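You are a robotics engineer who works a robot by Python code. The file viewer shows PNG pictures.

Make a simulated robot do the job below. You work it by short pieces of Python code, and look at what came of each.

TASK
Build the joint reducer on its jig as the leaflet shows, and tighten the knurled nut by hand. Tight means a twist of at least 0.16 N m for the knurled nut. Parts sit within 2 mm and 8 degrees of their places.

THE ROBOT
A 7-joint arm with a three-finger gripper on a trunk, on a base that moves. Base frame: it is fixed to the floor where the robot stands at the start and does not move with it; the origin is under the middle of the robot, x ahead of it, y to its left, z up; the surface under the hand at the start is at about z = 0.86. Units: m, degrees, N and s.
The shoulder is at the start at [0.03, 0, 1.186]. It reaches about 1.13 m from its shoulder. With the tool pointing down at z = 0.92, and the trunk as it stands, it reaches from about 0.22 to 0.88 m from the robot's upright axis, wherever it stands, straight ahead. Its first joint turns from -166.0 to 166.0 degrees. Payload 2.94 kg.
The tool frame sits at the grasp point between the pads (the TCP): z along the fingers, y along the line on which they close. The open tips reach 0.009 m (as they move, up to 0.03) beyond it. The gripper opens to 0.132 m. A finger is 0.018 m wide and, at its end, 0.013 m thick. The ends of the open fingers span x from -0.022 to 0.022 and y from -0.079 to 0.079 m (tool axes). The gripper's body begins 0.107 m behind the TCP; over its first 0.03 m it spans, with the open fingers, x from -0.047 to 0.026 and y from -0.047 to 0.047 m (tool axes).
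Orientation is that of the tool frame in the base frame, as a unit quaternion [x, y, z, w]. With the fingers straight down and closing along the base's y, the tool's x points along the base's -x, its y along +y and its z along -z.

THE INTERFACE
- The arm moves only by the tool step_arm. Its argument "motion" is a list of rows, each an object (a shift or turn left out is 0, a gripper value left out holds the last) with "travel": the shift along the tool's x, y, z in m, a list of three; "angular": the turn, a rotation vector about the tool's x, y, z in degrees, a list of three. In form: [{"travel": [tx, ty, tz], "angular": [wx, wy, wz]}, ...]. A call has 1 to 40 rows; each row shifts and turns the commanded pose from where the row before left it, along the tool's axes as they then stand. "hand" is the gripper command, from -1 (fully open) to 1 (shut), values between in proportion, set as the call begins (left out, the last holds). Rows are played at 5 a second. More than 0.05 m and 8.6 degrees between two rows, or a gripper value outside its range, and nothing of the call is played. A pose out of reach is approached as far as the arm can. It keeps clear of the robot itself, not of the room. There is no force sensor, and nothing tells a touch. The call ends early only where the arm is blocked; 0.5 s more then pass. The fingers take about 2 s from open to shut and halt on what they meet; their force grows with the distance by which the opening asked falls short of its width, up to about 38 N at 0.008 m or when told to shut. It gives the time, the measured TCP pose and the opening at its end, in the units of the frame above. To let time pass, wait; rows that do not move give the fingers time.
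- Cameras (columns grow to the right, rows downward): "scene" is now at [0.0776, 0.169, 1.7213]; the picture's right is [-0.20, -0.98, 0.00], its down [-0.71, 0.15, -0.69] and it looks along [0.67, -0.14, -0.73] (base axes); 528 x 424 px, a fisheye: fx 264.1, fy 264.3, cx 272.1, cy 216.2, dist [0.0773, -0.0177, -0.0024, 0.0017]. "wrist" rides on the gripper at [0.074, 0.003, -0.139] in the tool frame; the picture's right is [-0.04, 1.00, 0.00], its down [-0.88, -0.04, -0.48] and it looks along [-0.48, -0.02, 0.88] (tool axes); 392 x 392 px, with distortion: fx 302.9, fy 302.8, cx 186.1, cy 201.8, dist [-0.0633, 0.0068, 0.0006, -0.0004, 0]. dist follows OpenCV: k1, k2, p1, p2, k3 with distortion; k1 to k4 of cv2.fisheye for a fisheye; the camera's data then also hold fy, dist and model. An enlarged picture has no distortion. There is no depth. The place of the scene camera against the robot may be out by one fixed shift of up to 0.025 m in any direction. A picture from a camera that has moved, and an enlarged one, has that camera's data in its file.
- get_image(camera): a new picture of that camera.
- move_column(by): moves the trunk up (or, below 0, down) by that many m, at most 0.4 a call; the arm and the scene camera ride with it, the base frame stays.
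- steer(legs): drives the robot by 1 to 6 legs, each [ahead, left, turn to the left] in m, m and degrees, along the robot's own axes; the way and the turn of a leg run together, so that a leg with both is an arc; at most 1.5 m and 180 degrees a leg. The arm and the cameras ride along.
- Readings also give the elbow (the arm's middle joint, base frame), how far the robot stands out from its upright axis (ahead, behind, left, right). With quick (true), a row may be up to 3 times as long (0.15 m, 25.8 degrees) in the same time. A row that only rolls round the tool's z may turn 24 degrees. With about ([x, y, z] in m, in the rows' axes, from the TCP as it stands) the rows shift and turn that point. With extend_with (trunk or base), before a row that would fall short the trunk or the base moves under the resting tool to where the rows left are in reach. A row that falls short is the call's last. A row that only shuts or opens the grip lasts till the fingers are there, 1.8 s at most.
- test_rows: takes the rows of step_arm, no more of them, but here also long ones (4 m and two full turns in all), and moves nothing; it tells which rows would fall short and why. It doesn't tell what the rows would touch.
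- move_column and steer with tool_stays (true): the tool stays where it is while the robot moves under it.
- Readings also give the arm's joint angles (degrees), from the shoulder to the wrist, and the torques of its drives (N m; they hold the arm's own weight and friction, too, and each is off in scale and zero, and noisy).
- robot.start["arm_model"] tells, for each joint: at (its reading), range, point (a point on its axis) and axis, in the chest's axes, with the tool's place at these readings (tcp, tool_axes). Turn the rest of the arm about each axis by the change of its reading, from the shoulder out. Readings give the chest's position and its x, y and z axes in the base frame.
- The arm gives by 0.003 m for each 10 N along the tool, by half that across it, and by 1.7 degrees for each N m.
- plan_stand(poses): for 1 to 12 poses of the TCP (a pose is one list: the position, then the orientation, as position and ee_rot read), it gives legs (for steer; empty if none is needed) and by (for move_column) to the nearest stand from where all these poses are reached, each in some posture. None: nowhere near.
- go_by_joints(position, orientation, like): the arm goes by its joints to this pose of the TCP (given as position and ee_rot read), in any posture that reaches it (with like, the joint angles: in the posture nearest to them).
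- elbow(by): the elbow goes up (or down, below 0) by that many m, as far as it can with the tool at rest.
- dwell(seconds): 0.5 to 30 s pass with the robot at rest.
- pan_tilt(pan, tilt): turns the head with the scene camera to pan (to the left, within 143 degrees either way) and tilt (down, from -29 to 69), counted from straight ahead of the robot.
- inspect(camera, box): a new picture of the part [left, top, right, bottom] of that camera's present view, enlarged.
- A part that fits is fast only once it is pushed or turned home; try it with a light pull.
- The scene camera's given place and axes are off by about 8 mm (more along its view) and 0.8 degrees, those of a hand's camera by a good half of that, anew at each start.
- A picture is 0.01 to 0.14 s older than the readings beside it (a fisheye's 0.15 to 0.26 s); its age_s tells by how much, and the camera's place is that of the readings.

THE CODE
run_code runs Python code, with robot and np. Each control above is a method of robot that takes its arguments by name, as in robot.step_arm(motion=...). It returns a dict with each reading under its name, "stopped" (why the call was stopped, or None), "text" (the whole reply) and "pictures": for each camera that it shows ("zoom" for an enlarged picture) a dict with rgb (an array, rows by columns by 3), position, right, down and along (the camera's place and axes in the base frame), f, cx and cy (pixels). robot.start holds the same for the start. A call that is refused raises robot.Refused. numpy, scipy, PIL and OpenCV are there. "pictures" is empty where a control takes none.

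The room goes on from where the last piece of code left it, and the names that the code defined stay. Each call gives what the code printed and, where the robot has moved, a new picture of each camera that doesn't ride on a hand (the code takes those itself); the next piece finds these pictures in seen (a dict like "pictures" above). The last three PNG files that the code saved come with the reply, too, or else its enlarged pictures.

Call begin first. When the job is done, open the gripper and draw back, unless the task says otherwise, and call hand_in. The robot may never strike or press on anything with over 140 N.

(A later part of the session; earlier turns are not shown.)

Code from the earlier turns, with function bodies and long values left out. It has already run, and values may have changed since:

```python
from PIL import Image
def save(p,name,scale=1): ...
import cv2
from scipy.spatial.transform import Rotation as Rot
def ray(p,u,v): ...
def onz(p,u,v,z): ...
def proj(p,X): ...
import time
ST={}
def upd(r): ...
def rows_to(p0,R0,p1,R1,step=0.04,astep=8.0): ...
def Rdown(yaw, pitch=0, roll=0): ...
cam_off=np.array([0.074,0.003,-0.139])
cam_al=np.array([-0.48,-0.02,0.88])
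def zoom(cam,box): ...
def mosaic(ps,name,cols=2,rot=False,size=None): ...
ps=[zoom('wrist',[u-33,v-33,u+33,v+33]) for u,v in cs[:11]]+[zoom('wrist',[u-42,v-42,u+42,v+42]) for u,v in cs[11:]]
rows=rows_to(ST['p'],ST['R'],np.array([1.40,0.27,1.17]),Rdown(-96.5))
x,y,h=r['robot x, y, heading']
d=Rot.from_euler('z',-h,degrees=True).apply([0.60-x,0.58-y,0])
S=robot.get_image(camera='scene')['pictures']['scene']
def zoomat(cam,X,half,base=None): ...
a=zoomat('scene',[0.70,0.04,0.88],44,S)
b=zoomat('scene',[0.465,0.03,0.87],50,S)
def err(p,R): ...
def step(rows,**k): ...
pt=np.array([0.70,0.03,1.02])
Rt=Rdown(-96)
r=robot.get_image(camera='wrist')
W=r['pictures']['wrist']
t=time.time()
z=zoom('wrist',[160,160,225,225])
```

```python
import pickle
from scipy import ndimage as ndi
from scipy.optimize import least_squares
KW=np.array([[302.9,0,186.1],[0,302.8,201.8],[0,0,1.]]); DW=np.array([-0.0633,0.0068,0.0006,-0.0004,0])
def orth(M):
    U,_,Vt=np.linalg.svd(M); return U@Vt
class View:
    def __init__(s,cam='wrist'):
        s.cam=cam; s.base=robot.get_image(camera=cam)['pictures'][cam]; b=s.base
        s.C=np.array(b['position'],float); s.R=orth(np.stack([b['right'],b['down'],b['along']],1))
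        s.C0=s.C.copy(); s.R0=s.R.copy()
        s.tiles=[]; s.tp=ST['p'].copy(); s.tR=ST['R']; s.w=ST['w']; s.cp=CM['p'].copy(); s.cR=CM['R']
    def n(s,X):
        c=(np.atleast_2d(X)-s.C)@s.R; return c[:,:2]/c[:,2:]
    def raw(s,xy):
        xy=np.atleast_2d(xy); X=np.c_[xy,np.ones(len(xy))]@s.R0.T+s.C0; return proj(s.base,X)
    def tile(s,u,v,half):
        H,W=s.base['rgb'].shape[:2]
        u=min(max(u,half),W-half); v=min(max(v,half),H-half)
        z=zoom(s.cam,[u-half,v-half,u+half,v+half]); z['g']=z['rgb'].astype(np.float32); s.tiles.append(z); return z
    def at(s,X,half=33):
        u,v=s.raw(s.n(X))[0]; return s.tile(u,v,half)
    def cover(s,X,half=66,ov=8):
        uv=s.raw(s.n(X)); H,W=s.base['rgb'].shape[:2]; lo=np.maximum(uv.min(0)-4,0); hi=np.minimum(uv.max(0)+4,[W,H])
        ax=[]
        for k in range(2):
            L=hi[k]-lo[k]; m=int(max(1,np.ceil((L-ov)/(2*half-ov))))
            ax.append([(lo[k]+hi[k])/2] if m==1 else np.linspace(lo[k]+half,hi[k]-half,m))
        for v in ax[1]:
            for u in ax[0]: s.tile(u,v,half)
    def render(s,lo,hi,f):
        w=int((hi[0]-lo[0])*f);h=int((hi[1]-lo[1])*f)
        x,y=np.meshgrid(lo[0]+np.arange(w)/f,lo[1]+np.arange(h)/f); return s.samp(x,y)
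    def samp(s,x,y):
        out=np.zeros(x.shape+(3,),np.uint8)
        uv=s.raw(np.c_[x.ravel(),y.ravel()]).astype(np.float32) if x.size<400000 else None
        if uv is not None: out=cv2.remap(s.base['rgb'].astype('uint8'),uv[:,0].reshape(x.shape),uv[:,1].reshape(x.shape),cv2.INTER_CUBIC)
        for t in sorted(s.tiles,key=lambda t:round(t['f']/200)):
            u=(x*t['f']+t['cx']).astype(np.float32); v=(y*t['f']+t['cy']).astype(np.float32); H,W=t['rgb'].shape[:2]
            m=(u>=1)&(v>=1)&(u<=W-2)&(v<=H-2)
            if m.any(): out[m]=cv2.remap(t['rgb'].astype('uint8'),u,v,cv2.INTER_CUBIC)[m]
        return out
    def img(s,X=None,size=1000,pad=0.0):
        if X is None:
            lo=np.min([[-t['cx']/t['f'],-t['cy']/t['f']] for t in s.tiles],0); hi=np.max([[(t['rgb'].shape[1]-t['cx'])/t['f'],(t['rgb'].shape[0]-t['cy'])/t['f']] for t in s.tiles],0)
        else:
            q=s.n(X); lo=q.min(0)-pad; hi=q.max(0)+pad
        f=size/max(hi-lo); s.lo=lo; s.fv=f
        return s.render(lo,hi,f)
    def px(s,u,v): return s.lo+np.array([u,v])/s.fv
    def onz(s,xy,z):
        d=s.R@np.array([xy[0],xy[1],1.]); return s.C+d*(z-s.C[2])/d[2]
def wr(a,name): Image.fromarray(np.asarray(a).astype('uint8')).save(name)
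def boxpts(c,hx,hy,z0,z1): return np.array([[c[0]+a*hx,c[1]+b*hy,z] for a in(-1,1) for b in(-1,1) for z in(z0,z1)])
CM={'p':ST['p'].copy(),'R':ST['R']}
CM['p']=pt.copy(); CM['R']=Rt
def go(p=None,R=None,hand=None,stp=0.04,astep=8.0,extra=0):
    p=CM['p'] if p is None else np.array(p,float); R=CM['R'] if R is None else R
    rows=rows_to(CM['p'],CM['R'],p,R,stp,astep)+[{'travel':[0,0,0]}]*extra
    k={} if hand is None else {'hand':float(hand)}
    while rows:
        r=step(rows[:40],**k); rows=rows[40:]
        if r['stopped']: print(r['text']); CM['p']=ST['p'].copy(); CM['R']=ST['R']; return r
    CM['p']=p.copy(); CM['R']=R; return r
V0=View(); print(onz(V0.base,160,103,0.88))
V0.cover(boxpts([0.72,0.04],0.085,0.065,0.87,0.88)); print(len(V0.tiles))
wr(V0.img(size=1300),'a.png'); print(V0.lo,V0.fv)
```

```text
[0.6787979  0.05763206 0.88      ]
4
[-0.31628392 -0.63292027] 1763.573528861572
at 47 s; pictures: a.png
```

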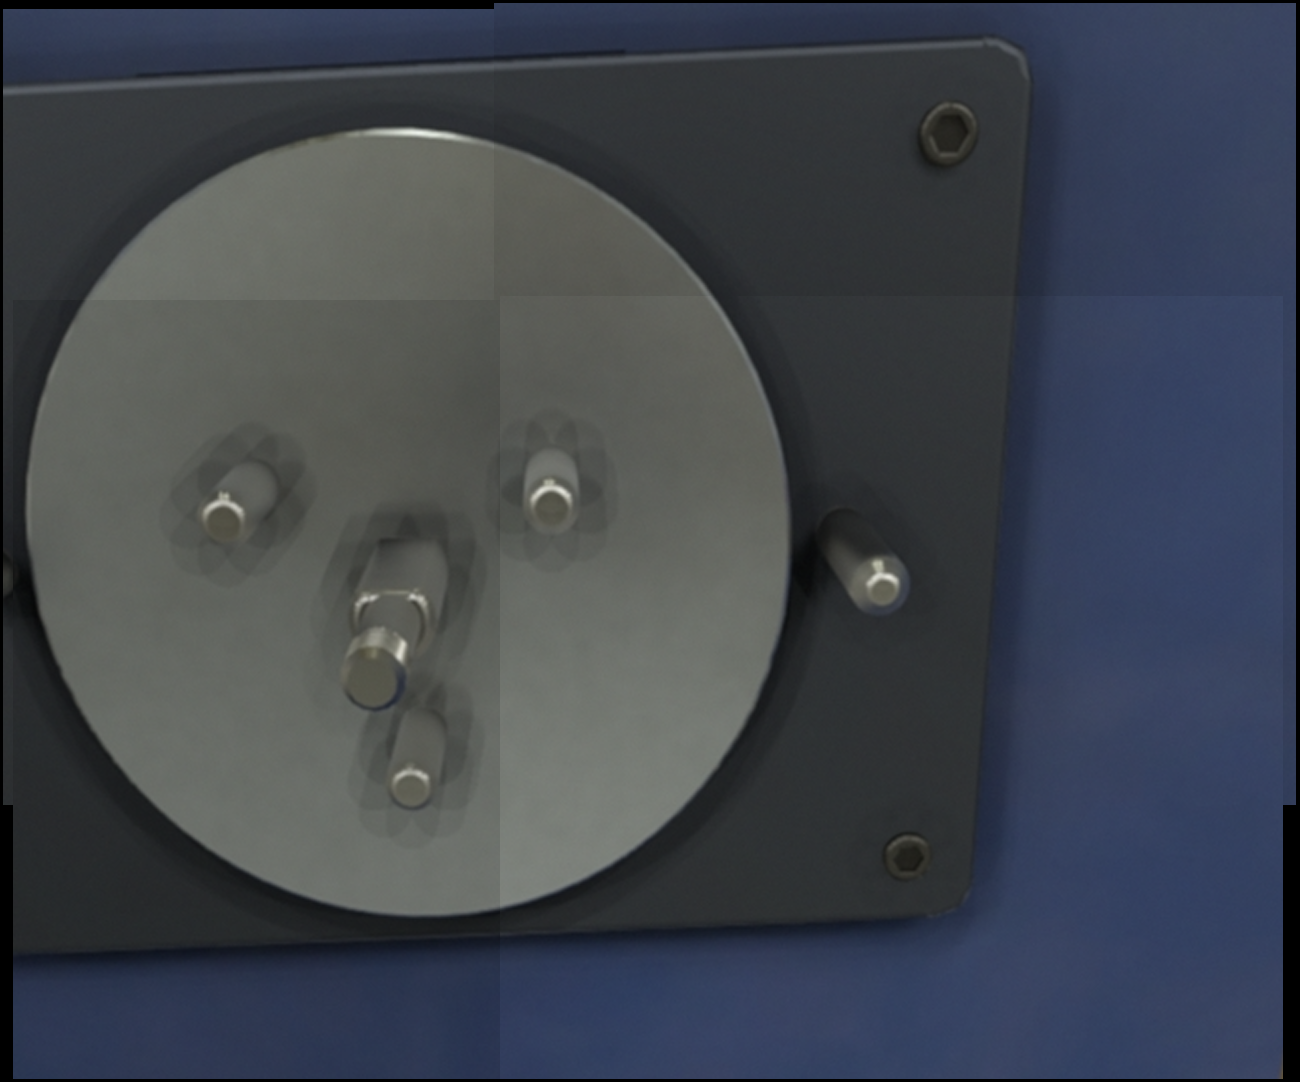

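```python
b=V0.base
F={}
for n,(u,v,z) in dict(s1=(127,94,.872),s2=(503,74,.872),s3=(174,328,.872),s4=(492,314,.872),d1=(153,238,.902),d2=(483,220,.902),p1=(260,197,.90),p2=(370,192,.90),p3=(323,288,.90),sh=(310,252,.925)).items():
    F[n]=onz(b,u/2,v/2,z); print(n,F[n].round(4))
JF=list(F)
def snap(names,half=33,minm=8):
    V=View()
    for n in names:
        X=F[n] if isinstance(n,str) else n
        q=V.n(X)[0]; u,v=V.raw(q)[0]
        if abs(q).max()>0.8 or not(minm<u<392-minm and minm<v<392-minm): continue
        ok=False
        for t in V.tiles:
            a=q*t['f']+[t['cx'],t['cy']]
            if a.min()>70 and a.max()<322: ok=True
        if not ok: V.tile(u,v,half)
    return V
VS=[snap(JF)]
J0=np.array([0.679,0.058,0.88])
def lookpose(X,R,d,ang=0):
    # camera at distance d from X, X seen ang degrees above the optical axis
    a=Rot.from_euler('y',ang,degrees=True).apply(cam_al)
    return np.array(X)-d*R.apply(a)-R.apply(cam_off)
for yaw,pit,d,ang in [(-96,0,0.27,0),(-20,0,0.28,8),(-170,0,0.28,8)]:
    R=Rdown(yaw,pit); p=lookpose(J0,R,d,ang); print(p.round(3))
    assert p[2]>0.975
    go(p,R,extra=2); VS.append(snap(JF)); print(err(p,R),len(VS[-1].tiles),ST['r']['joint angles'])
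mosaic([v.base for v in VS],'a.png',2,size=600)
```

```text
s1 [0.6049 0.1157 0.872 ]
s2 [0.7639 0.0988 0.872 ]
s3 [0.5937 0.0088 0.872 ]
s4 [ 0.7525 -0.0076  0.872 ]
d1 [0.6092 0.0594 0.902 ]
d2 [0.7468 0.0459 0.902 ]
p1 [0.6574 0.0683 0.9   ]
p2 [0.7023 0.0634 0.9   ]
p3 [0.6758 0.0263 0.9   ]
sh [0.6768 0.0487 0.925 ]
[0.687 0.113 0.979]
(array([0.69863511, 0.94454907, 2.4       ]), array([ 1.53383147e-01, -1.70349242e-01,  1.74534123e-05])) 9 [-16.5, -9.6, 25.8, 106.1, -0.1, 57.3, 16.7]
[0.657 0.069 1.004]
(array([0.18508553, 0.32522388, 1.10691691]), array([ 0.24558063,  0.07304768, -0.07696667])) 10 [-11.8, -5.0, 23.5, 99.4, 0.1, 61.6, -64.5]
[0.704 0.06  1.004]
(array([0.2744973 , 1.24593581, 0.30691691]), array([ 0.22831803,  0.01997524, -0.21248316])) 10 [-17.2, -2.9, 23.3, 97.1, 0.1, 62.1, 90.8]
at 56 s; pictures: scene, a.png
```

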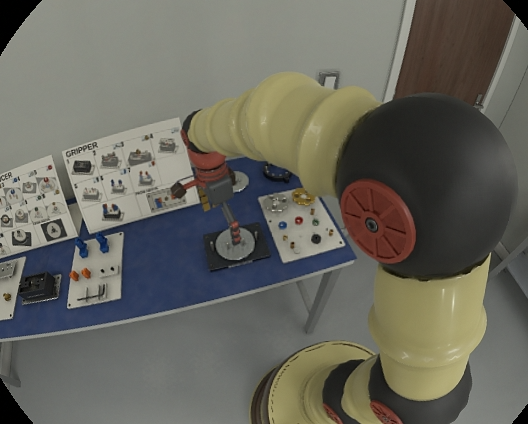

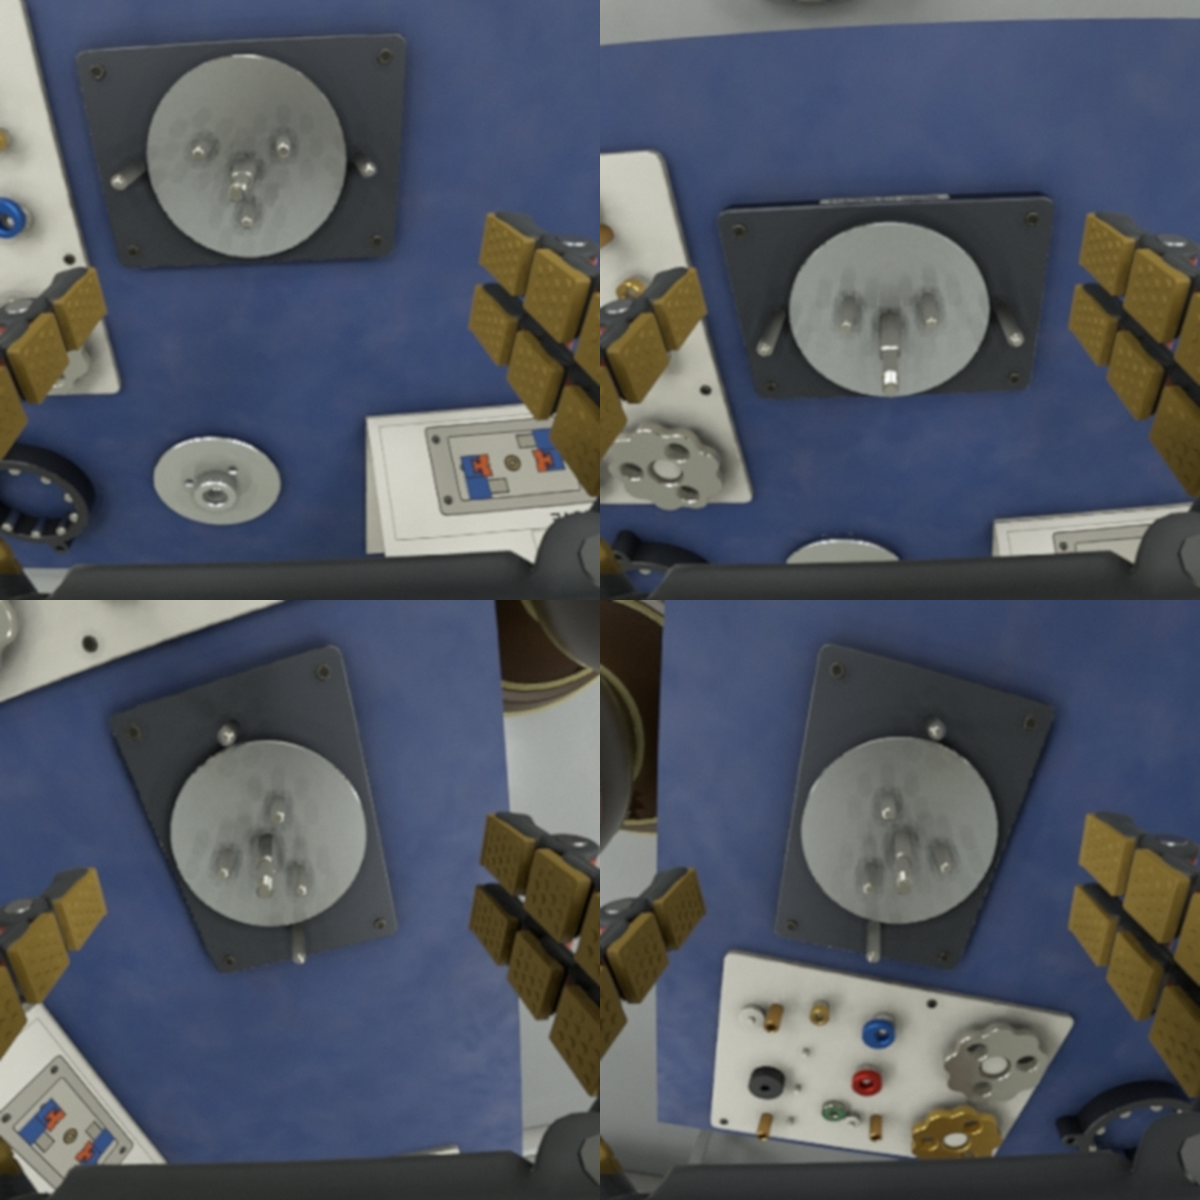

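```python
def patch(V,X,half=0.010,res=0.0001,yaw=0):
    # top-down rectified patch on the horizontal plane through X. image right = +x, image down = -y (rotated by yaw)
    n=int(round(half/res)); g=np.arange(-n,n+1)*res
    a,b=np.meshgrid(g,-g); c,s_=np.cos(np.radians(yaw)),np.sin(np.radians(yaw))
    P=np.stack([X[0]+c*a-s_*b,X[1]+s_*a+c*b,np.full(a.shape,X[2])],-1)
    q=V.n(P.reshape(-1,3)); return V.samp(q[:,0].reshape(a.shape),q[:,1].reshape(a.shape))
def enh(a,lo=0.5,hi=99.7,gam=1.0):
    a=a.astype(float); l,h=np.percentile(a,[lo,hi]); return (np.clip((a-l)/(h-l+1e-6),0,1)**gam*255).astype('uint8')
def cross(a,c=(255,0,0)):
    a=np.ascontiguousarray(a).copy(); h,w=a.shape[:2]; cv2.drawMarker(a,(w//2,h//2),c,cv2.MARKER_CROSS,10,1); return a
ims=[cross(enh(patch(V,F[n],0.012,0.00015))) for V in VS for n in JF]
mosaic(ims,'a.png',10)
```

```text
at 56 s; pictures: a.png
```

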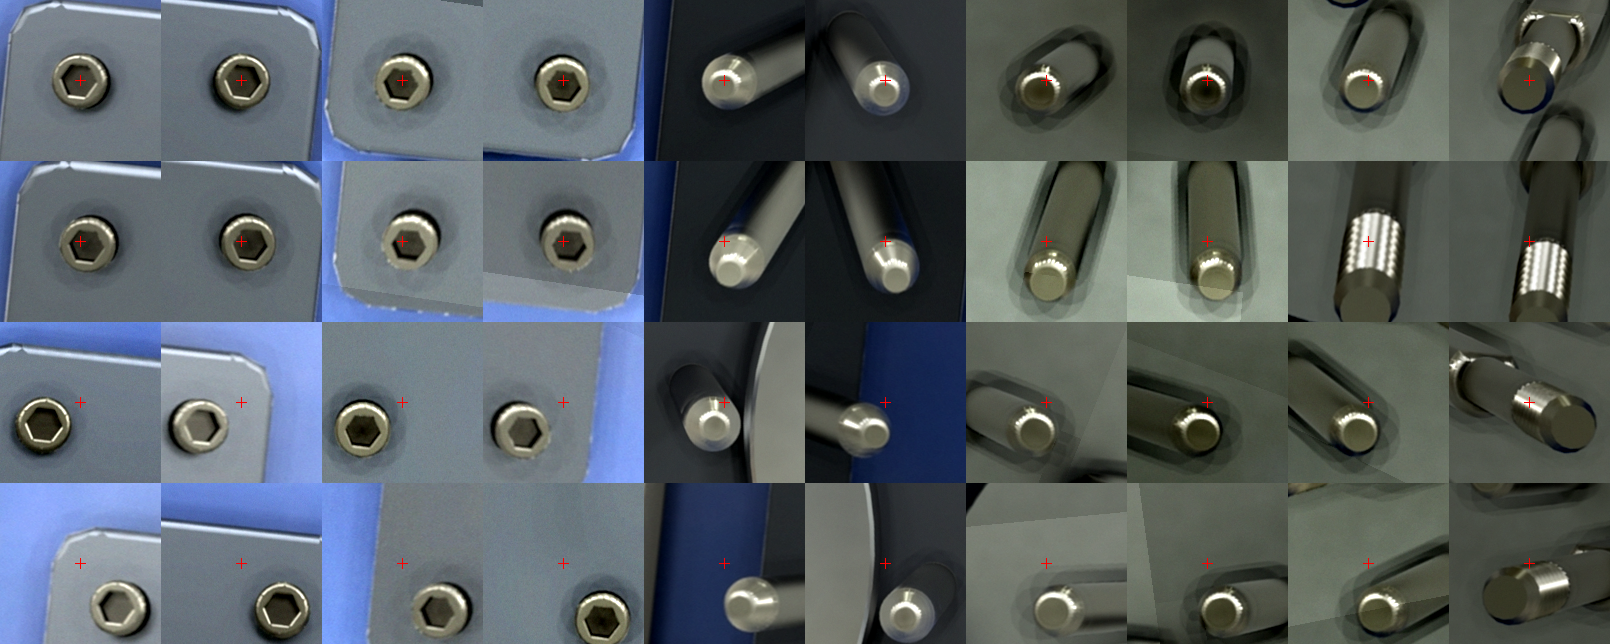

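```python
cl=[[(81,83),(242,83),(403,84),(562,85),(726,85),(884,92),(1039,90),(1203,91),(1360,88),(1526,88)],
[(88,245),(248,242),(410,243),(568,243),(731,273),(895,276),(1047,283),(1216,283),None,(1538,310)],
[(43,425),(202,427),(363,430),(524,431),(712,424),(873,434),(1035,431),(1201,432),(1357,433),(1573,428)],
[(119,608),(281,611),(440,613),(602,619),(741,606),(903,617),(1053,611),(1219,612),(1379,613),(1504,595)]]
for j,V in enumerate(VS):
    V.obs={}
    for i,n in enumerate(JF):
        if cl[j][i] is None: continue
        u,v=cl[j][i]; X=F[n]+np.array([(u-161*i-80)*0.00015,-(v-161*j-80)*0.00015,0]); V.obs[n]=V.n(X)[0]
HE=np.zeros(6)
def camof(V,he,d=np.zeros(6)):
    # d: per-view error in base axes, about the TCP
    Rd=Rot.from_rotvec(d[3:]).as_matrix()
    C=V.C0+V.R0@he[:3]; R=V.R0@Rot.from_rotvec(he[3:]).as_matrix()
    return C+d[:3],Rd@R
def BA(views,names,sig=0.0005,sp=0.0008,sr=np.radians(0.15),fixF=(),verbose=True):
    global HE
    free=[n for n in names if n not in fixF]
    x0=np.r_[HE,np.concatenate([F[n] for n in free]) if free else [],np.zeros(6*len(views))]
    k0=6+3*len(free)
    def res(x,split=False):
        he=x[:6]; P=dict(F); P.update({n:x[6+3*i:9+3*i] for i,n in enumerate(free)}); out=[];pr=[]
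        for j,V in enumerate(views):
            d=x[k0+6*j:k0+6*j+6]; C,R=camof(V,he,d); ns=[n for n in V.obs if n in names]
            c=(np.array([P[n] for n in ns])-C)@R
            out.append(((c[:,:2]/c[:,2:])-np.array([V.obs[n] for n in ns])).ravel()/sig)
            pr+= [d[:3]/sp,d[3:]/sr]
        pr+=[he[:3]/0.006,he[3:]/np.radians(0.6)]
        return (out,pr) if split else np.concatenate(out+pr)
    s=least_squares(res,x0,loss='soft_l1',f_scale=2.0,x_scale=0.001); x=s.x; HE=x[:6].copy()
    for i,n in enumerate(free): F[n]=x[6+3*i:9+3*i].copy()
    out,pr=res(x,True)
    for j,V in enumerate(views):
        V.d=x[k0+6*j:k0+6*j+6]; V.C,V.R=camof(V,HE,V.d)
        if verbose: print(j,'rms(mrad)',(np.sqrt(np.mean(out[j]**2))*sig*1000).round(2),(V.d[:3]*1000).round(2),np.degrees(V.d[3:]).round(2))
    cov=np.linalg.pinv(s.jac.T@s.jac); sd=np.sqrt(np.diag(cov))
    print('HE',(HE[:3]*1000).round(2),np.degrees(HE[3:]).round(2),'sd',(sd[:3]*1000).round(2),np.degrees(sd[3:6]).round(2))
np.set_printoptions(suppress=True,linewidth=160)
BA(VS,JF)
for n in JF: print(n,(F[n]*1000).round(2))
ims=[cross(enh(patch(V,F[n],0.006,0.000075))) for V in VS for n in JF]
mosaic(ims,'a.png',10)
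```

```text
0 rms(mrad) 0.61 [ 0.16 -0.1   1.06] [-0.02 -0.11 -0.02]
1 rms(mrad) 1.92 [-0.2  -0.26  0.27] [-0.01 -0.07 -0.03]
2 rms(mrad) 0.51 [-0.09  0.17 -0.36] [-0.06  0.08  0.02]
3 rms(mrad) 0.45 [ 0.13  0.19 -0.93] [0.07 0.08 0.02]
HE [-1.9   3.67  1.9 ] [-0.44  0.18  0.26] sd [0.98 3.16 5.47] [0.14 0.26 0.44]
s1 [604.42 109.28 872.55]
s2 [763.55  91.74 872.24]
s3 [592.68   1.99 872.71]
s4 [751.64 -15.44 872.61]
d1 [611.49  54.36 911.21]
d2 [744.45  39.57 910.97]
p1 [657.39  62.2  911.06]
p2 [701.14  57.24 911.12]
p3 [675.1   21.57 910.21]
sh [677.93  47.07 947.31]
at 56 s; pictures: a.png
```

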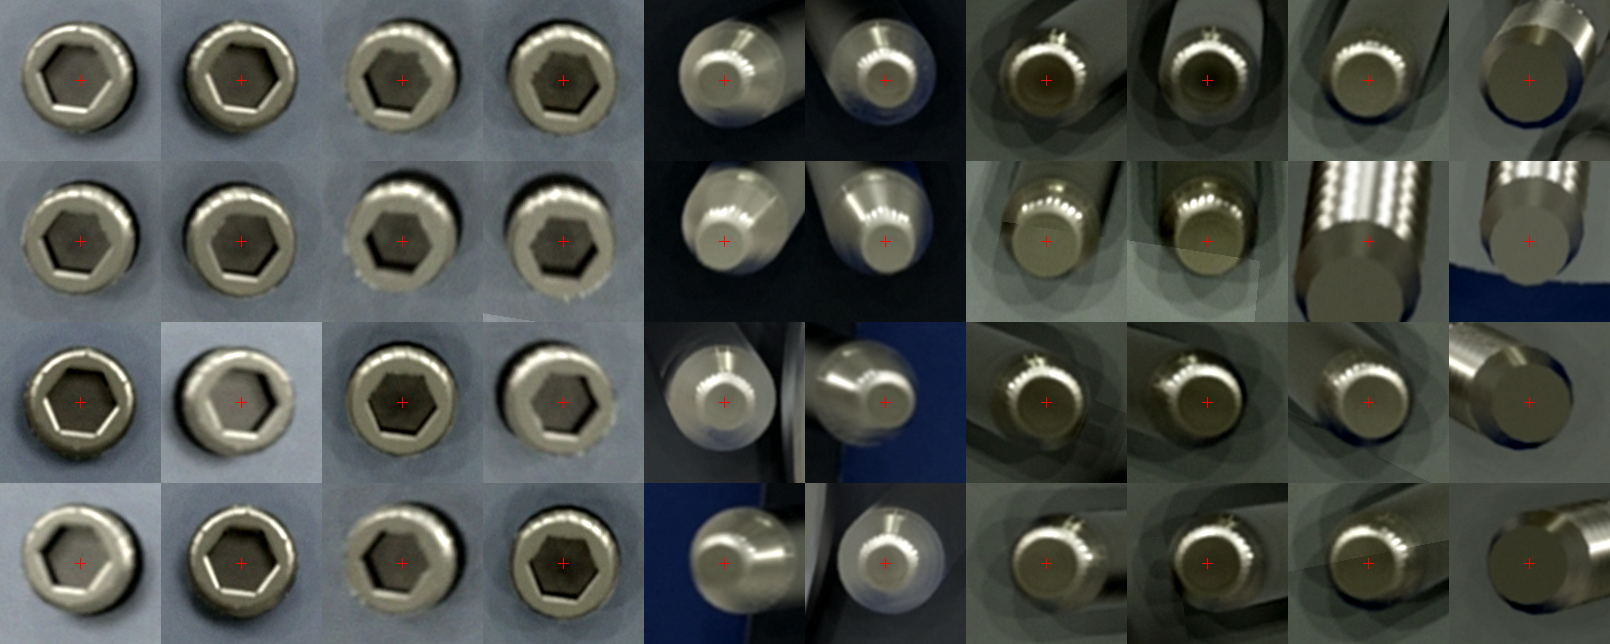

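```python
def cal(V):
    V.d=np.zeros(6); V.C,V.R=camof(V,HE); V.obs={}; return V
_View=View
def view(): return cal(_View())
def snap(names,half=33,minm=8,V=None):
    V=V or view()
    for n in names:
        X=F[n] if isinstance(n,str) else n
        q=V.n(X)[0]; u,v=V.raw(q)[0]
        if abs(q).max()>0.8 or not(minm<u<392-minm and minm<v<392-minm): continue
        ok=False
        for t in V.tiles:
            a=q*t['f']+[t['cx'],t['cy']]
            if a.min()>90 and a.max()<302 and t['f']>1500: ok=True
        if not ok: V.tile(u,v,half)
    return V
T0=np.array([0.445,0.04,0.87])
TV=[]
for yaw,d,ang in [(-96,0.29,12),(-186,0.29,12)]:
    R=Rdown(yaw); p=lookpose(T0,R,d,ang); print(p.round(3)); assert p[2]>0.98
    go(p,R,extra=2); V=view(); V.cover(boxpts(T0,0.11,0.14,0.865,0.89),half=45); TV.append(V); print(len(V.tiles))
wr(TV[0].img(size=1400),'a.png'); wr(TV[1].img(size=1400),'b.png')
```

```text
[0.449 0.049 1.01 ]
16
[0.454 0.036 1.01 ]
20
at 62 s; pictures: scene, a.png, b.png
```

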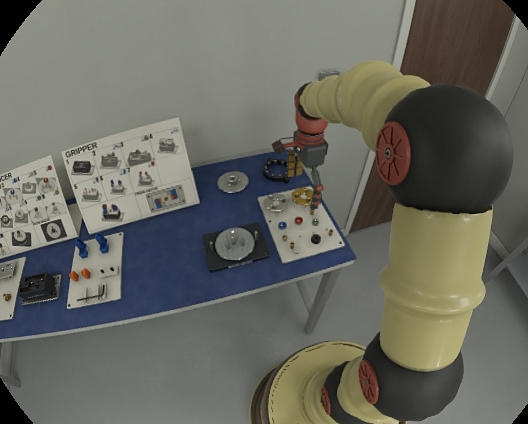

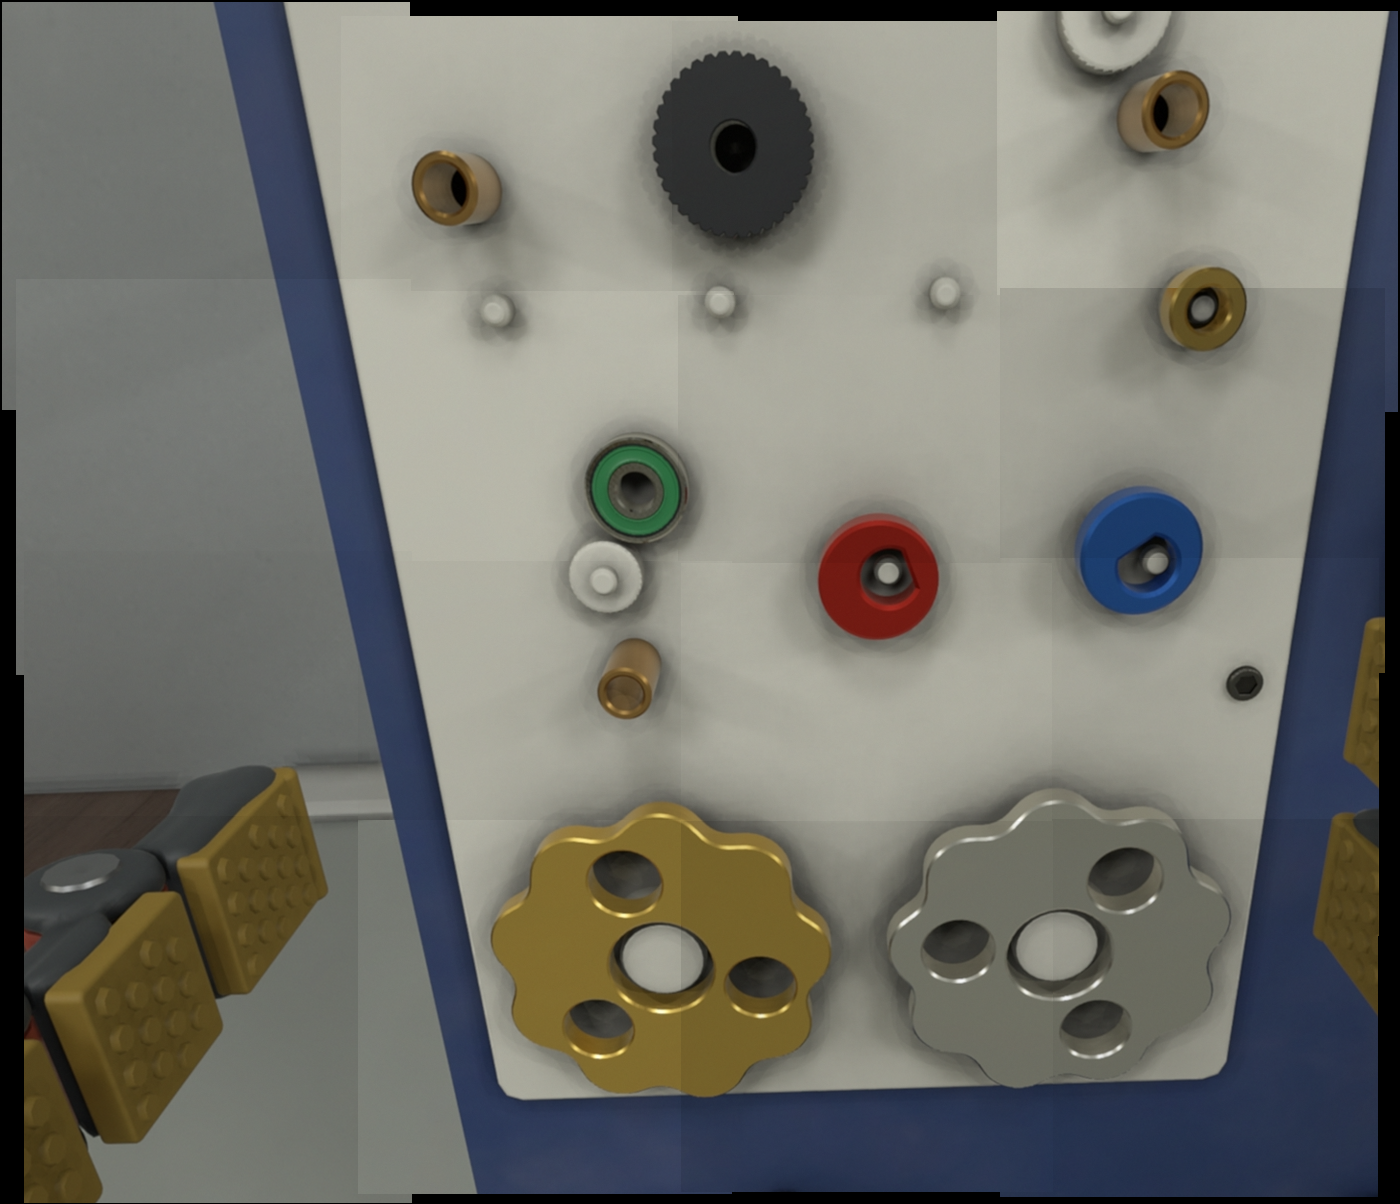

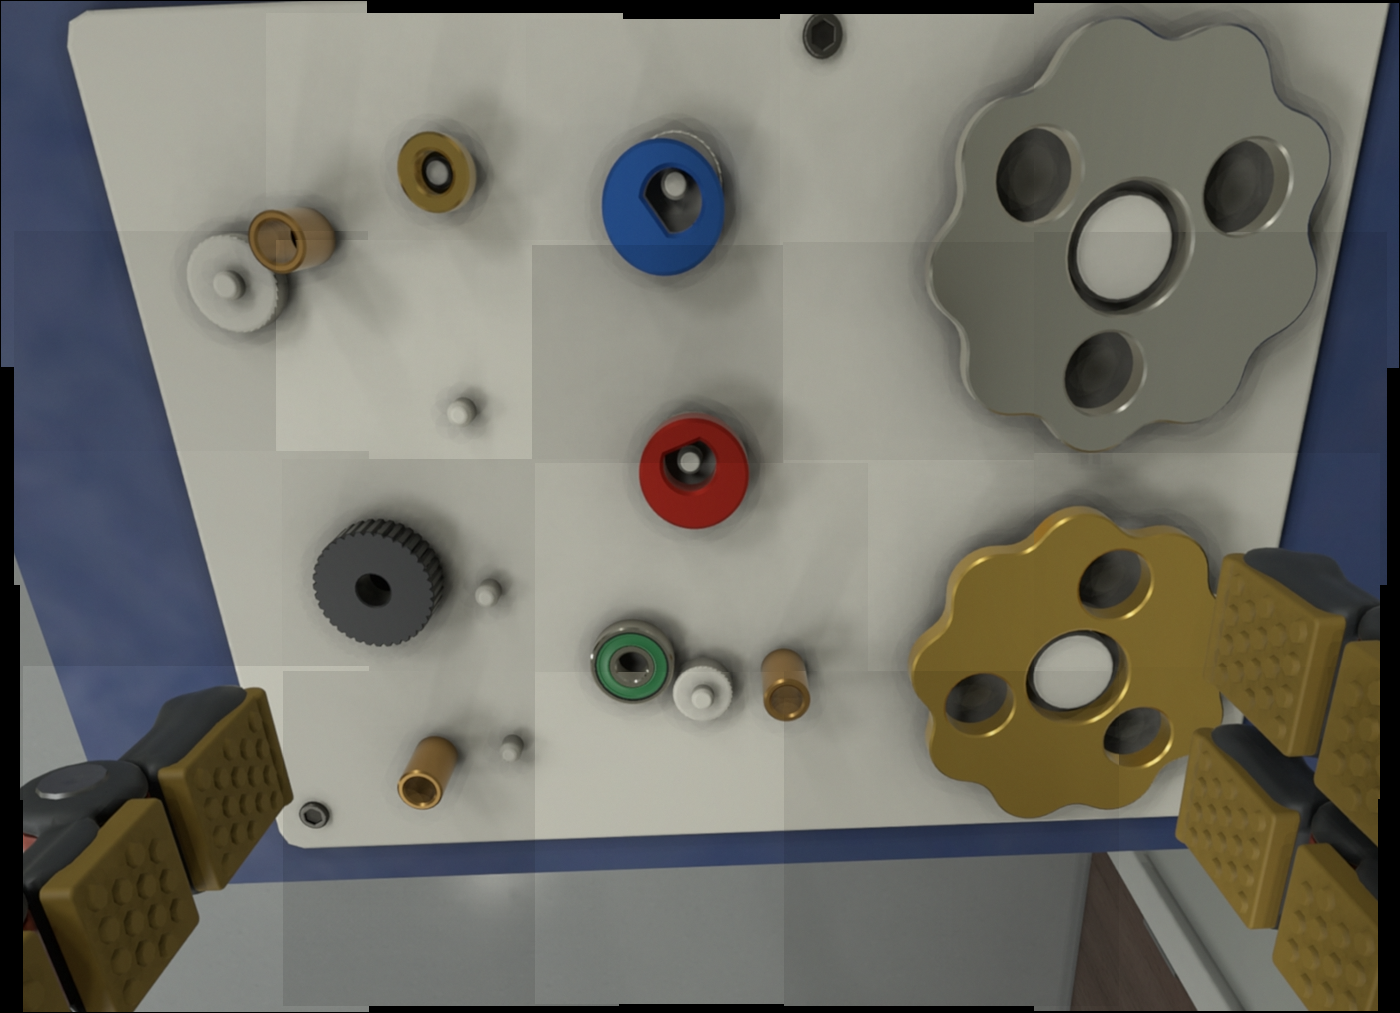

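```python
c0=dict(b1=(443,188),nut=(733,146),b2=(1176,109),spc=(1207,309),g1=(494,311),g2=(719,301),g3=(945,292),brg=(635,490),g4=(603,580),b3=(624,693),red=(879,581),gr=(888,573),blue=(1142,555),gb=(1156,562),t1=(1245,684),gold=(663,958),gray=(1056,946),gs=(1203,309))
c1=dict(b1=(420,790),nut=(373,589),b2=(277,241),spc=(432,172),gs=(437,173),g1=(510,752),g2=(486,594),g3=(459,412),brg=(631,666),g4=(701,699),b3=(787,700),red=(693,473),gr=(689,461),blue=(662,207),gb=(675,184),t1=(822,35),gold=(1073,672),gray=(1123,247))
for V,c in zip(TV,(c0,c1)):
    V.obs={n:V.px(*uv) for n,uv in c.items()}
TF=list(c0)
for n in TF: F[n]=TV[0].onz(TV[0].obs[n],0.875)
VS[1].obs['sh']=VS[1].n(F['sh']+[0,-0.0004,0])[0]
BA(VS+TV,JF+TF)
for n in JF+TF: print(n,(F[n]*1000).round(2))
ims=[cross(enh(patch(V,F[n],0.018,0.00012))) for V in TV for n in ['b1','b2','b3','spc','brg']]+[cross(enh(patch(V,F[n],0.018,0.00012))) for V in TV for n in ['red','blue','nut','g4','t1']]
mosaic(ims,'a.png',5)
```

```text
0 rms(mrad) 0.59 [-0.08 -0.03  0.94] [-0.   -0.12 -0.03]
1 rms(mrad) 0.34 [-0.37 -0.09  0.15] [-0.06 -0.1  -0.04]
2 rms(mrad) 0.41 [ 0.13 -0.28 -0.19] [-0.03  0.13 -0.  ]
3 rms(mrad) 0.43 [ 0.3   0.4  -0.88] [0.07 0.06 0.01]
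4 rms(mrad) 0.19 [0.58 0.4  0.1 ] [-0.05  0.01 -0.01]
5 rms(mrad) 0.19 [-0.58 -0.4  -0.1 ] [ 0.05 -0.01  0.05]
HE [-1.3   4.19  2.26] [-0.39  0.11  0.33] sd [0.93 3.18 5.52] [0.13 0.26 0.44]
s1 [604.94 109.18 873.15]
s2 [763.56  91.4  872.79]
s3 [592.99   2.15 873.14]
s4 [751.51 -15.49 873.05]
d1 [611.91  54.37 911.7 ]
d2 [744.41  39.4  911.45]
p1 [657.7   62.13 911.64]
p2 [701.27  57.1  911.67]
p3 [675.28  21.6  910.83]
sh [678.2   46.99 948.24]
b1 [392.21 126.51 886.41]
nut [444.92 125.57 877.34]
b2 [523.49 119.29 887.  ]
spc [530.98  85.28 880.54]
g1 [392.12 104.73 870.6 ]
g2 [437.13  99.91 870.21]
g3 [482.    94.89 870.47]
brg [412.86  66.63 872.31]
g4 [402.45  49.64 876.09]
b3 [403.45  27.18 886.44]
red [461.77  41.8  880.13]
gr [463.97  42.42 877.16]
blue [517.54  39.19 880.43]
gb [521.38  35.94 876.2 ]
t1 [543.66   1.38 867.3 ]
gold [395.44 -47.62 876.14]
gray [494.88 -58.68 876.1 ]
gs [530.84  85.   877.78]
at 62 s; pictures: a.png
```

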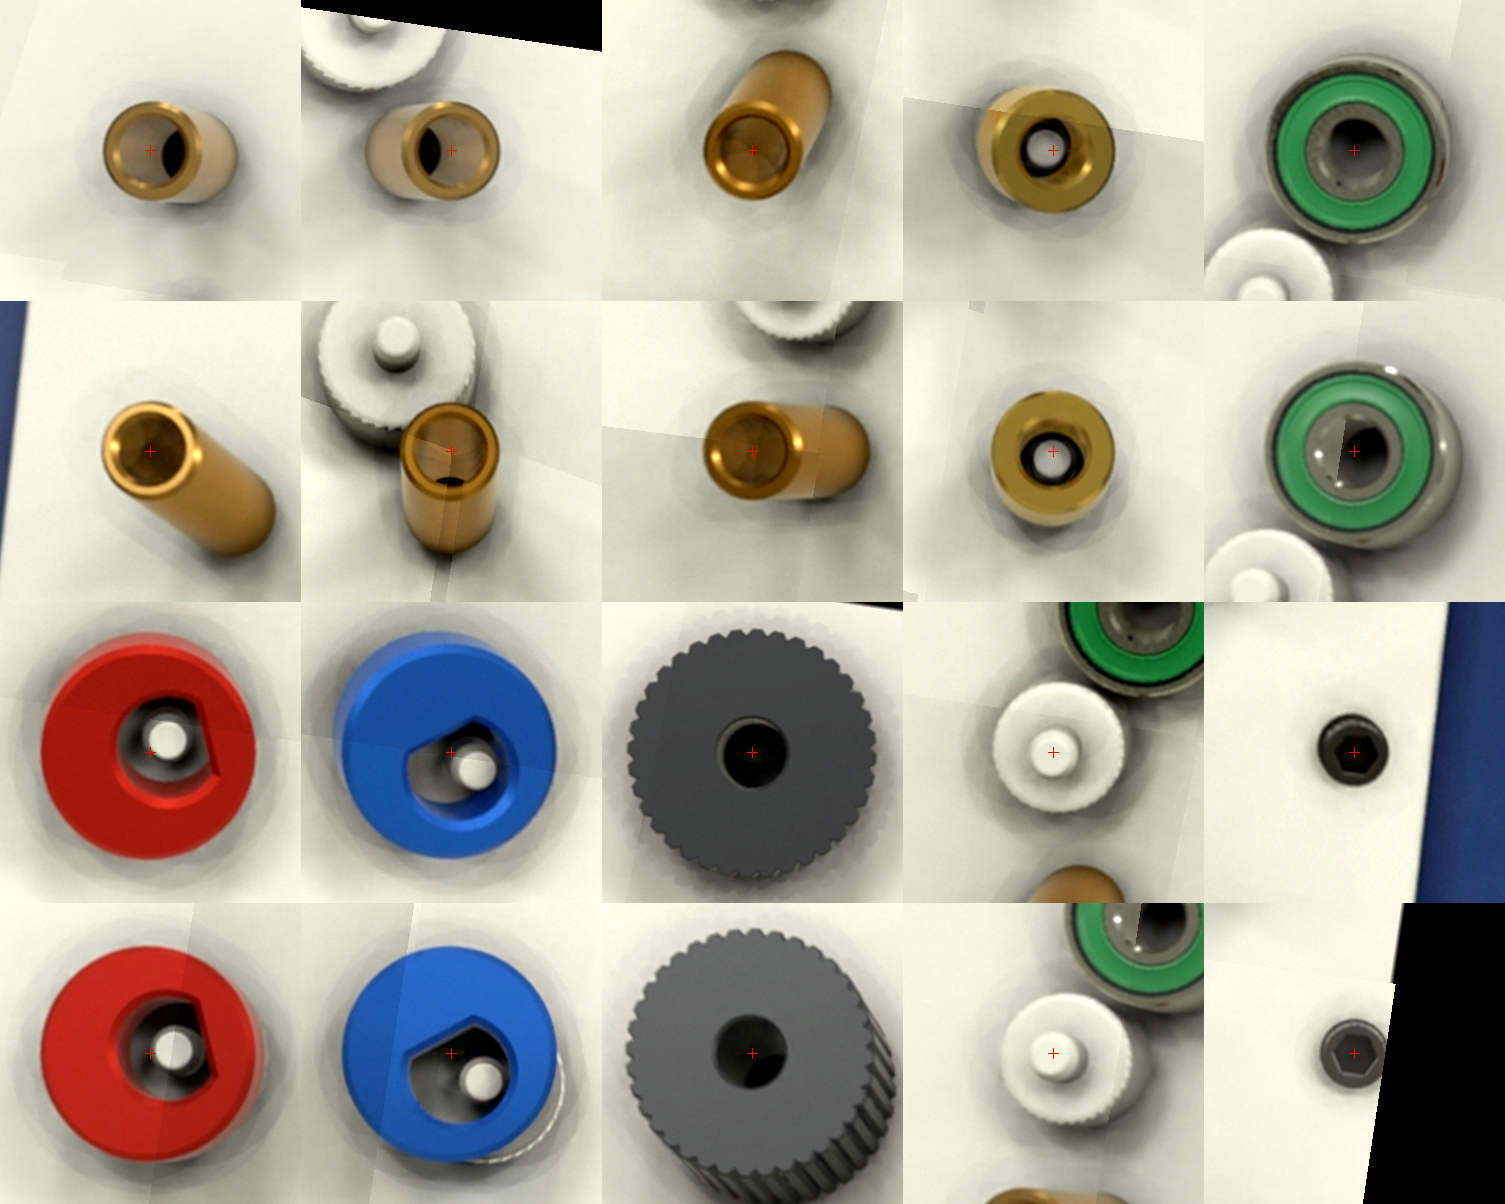

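```python
go([0.60,0.10,1.01],Rdown(-110),extra=2)
def grip(h,n=1):
    r=step([{'travel':[0,0,0]}]*n,hand=float(h)); return r
GW={};GS={}
for h in [-1,-0.4,0.2,0.55,0.8,1]:
    grip(h,2); upd(robot.dwell(seconds=0.6)); print(h,ST['w'],ST['p'])
    GW[h]=view(); V=_View('scene'); V.at(CM['p']+[0,0,0.02],half=44); GS[h]=V
mosaic([v.base for v in GW.values()],'a.png',3,size=520)
mosaic([v.tiles[0] for v in GS.values()],'b.png',3)
```

```text
-1 0.1319 [0.6    0.0992 1.0076]
-0.4 0.0921 [0.5994 0.099  1.0075]
0.2 0.0528 [0.5998 0.0992 1.008 ]
0.55 0.0298 [0.6001 0.0993 1.0075]
0.8 0.0127 [0.5994 0.0991 1.0075]
1 0.0 [0.5998 0.0993 1.008 ]
at 76 s; pictures: scene, a.png, b.png
```

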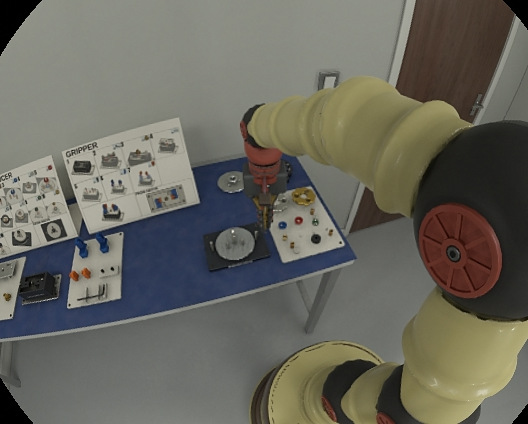

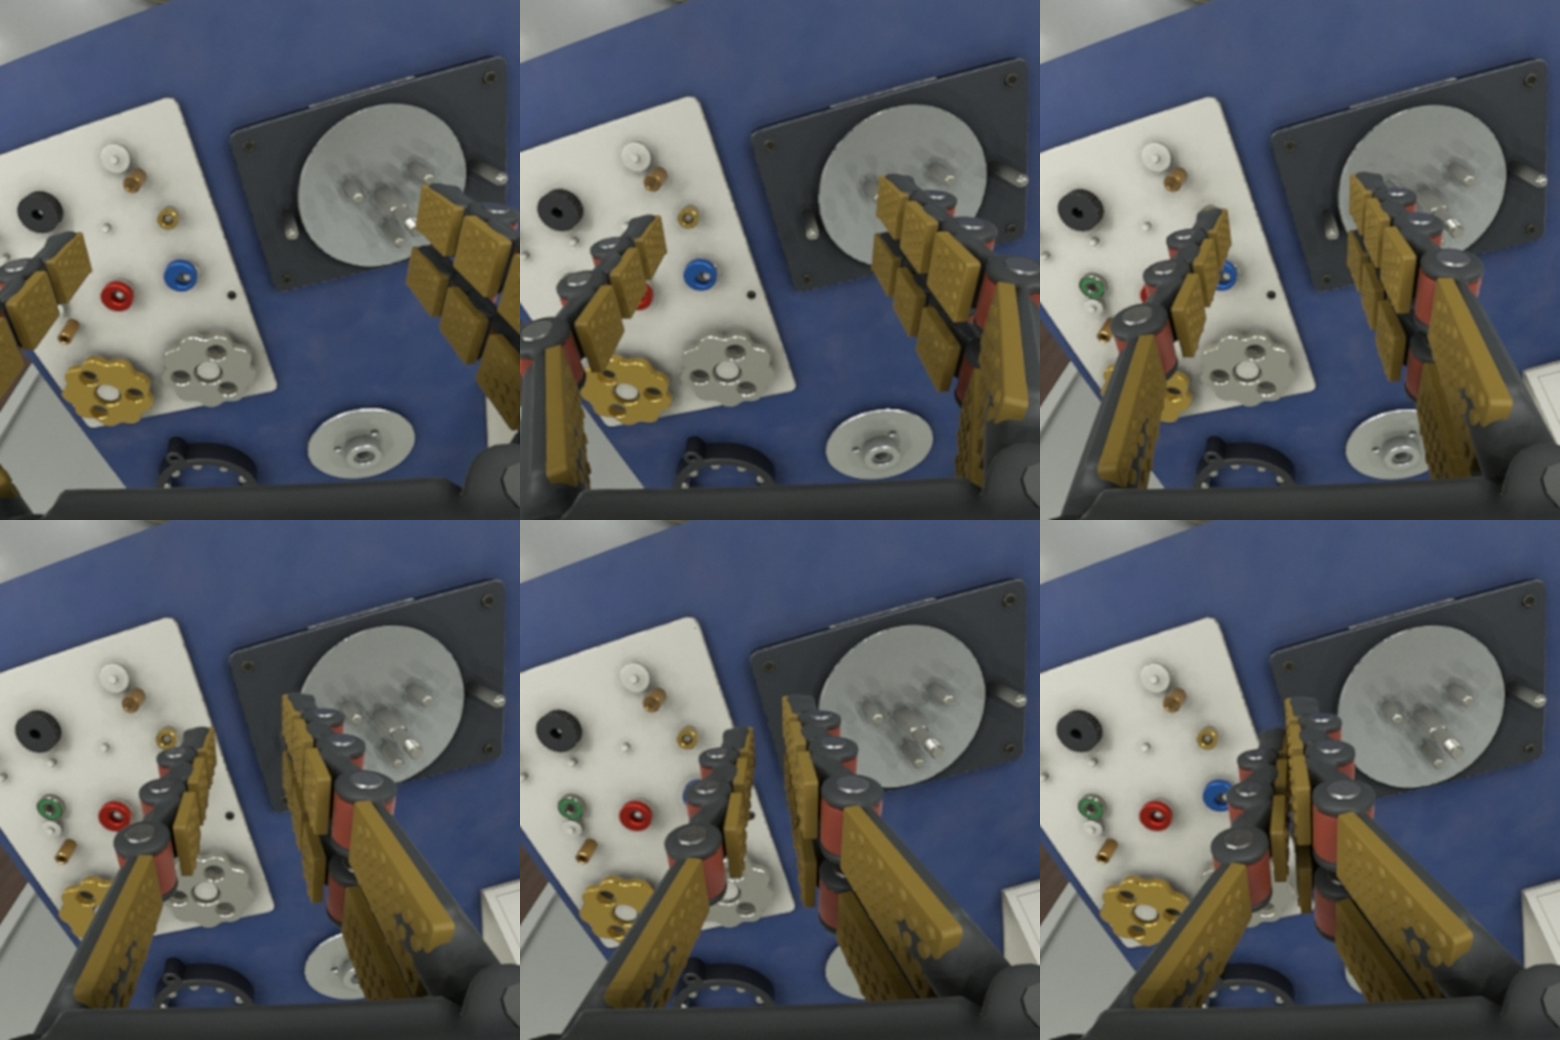

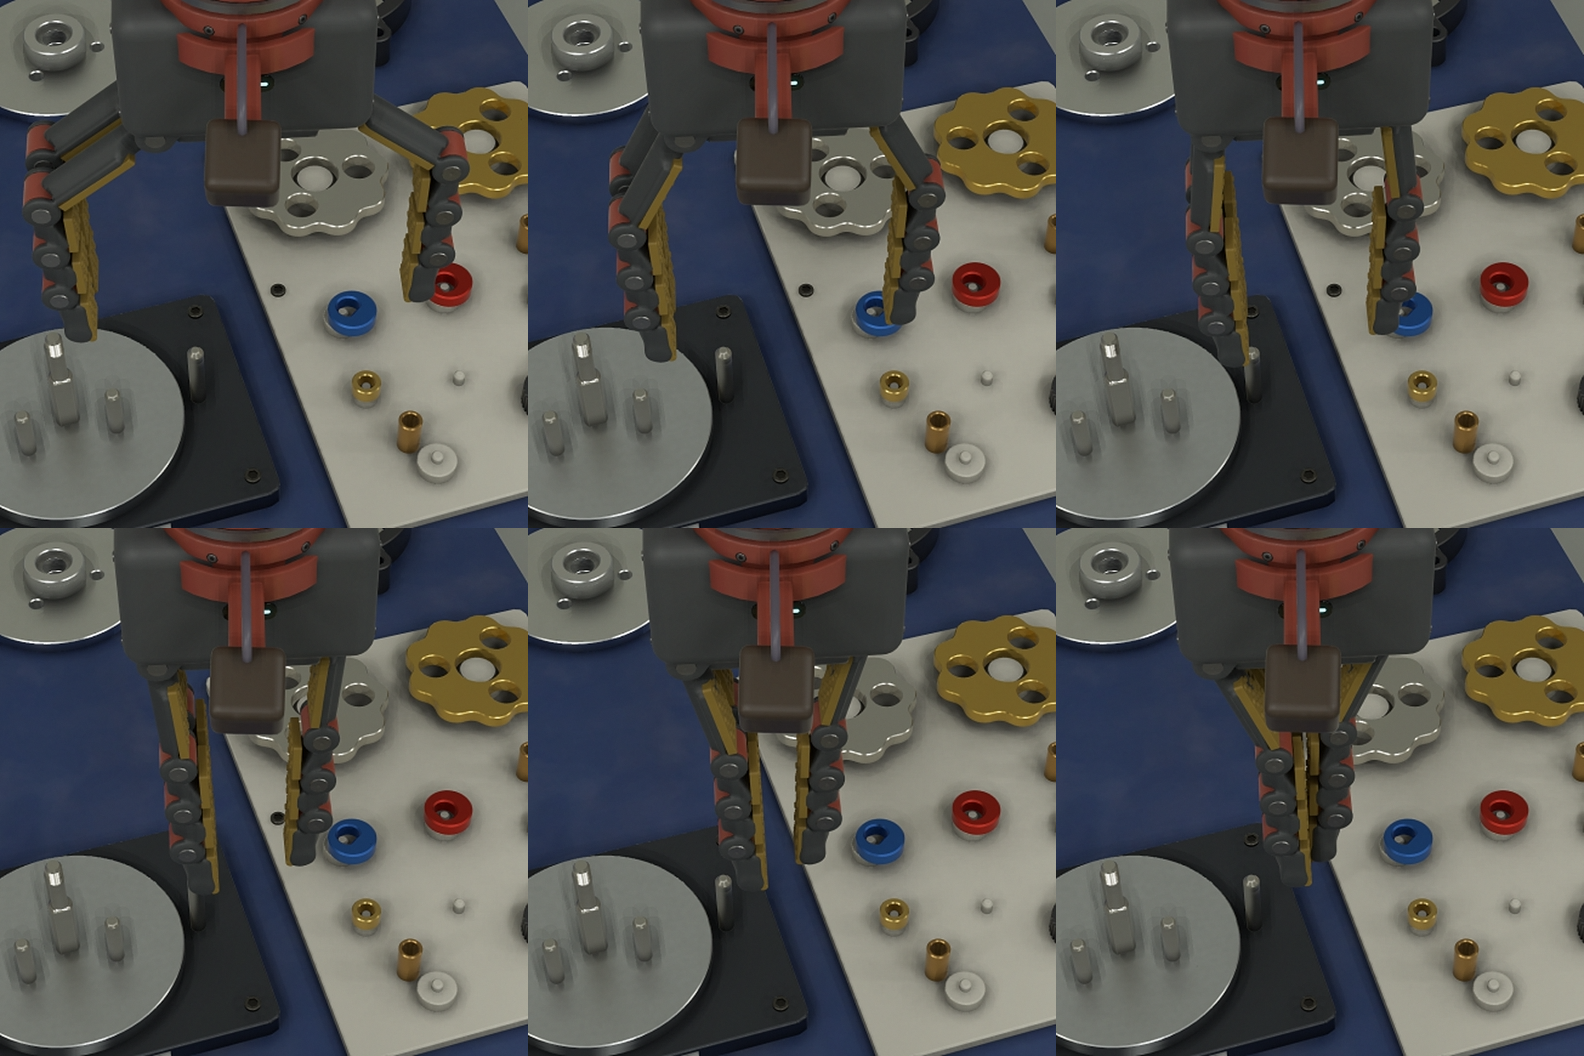

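```python
grip(0.2,2)
go([0.60,0.13,0.96],Rdown(-50),extra=3)
Vw=view(); tip=CM['p']+[0,0,-0.025]
Vw.cover(boxpts(tip,0.03,0.03,tip[2]-0.008,tip[2]+0.015),half=33)
snap(JF+TF,V=Vw)
Vs=_View('scene'); Vs.at(tip,half=44); Vs.at(F['sh'],half=44); Vs.at(F['red'],half=44)
wr(Vw.img(boxpts(tip,0.035,0.035,tip[2]-0.01,tip[2]+0.02),size=1300),'a.png')
wr(Vs.img(boxpts(tip,0.04,0.04,tip[2]-0.02,tip[2]+0.03),size=1000),'b.png')
print(ST['w'],len(Vw.tiles))
```

```text
0.0527 22
at 80 s; pictures: scene, a.png, b.png
```

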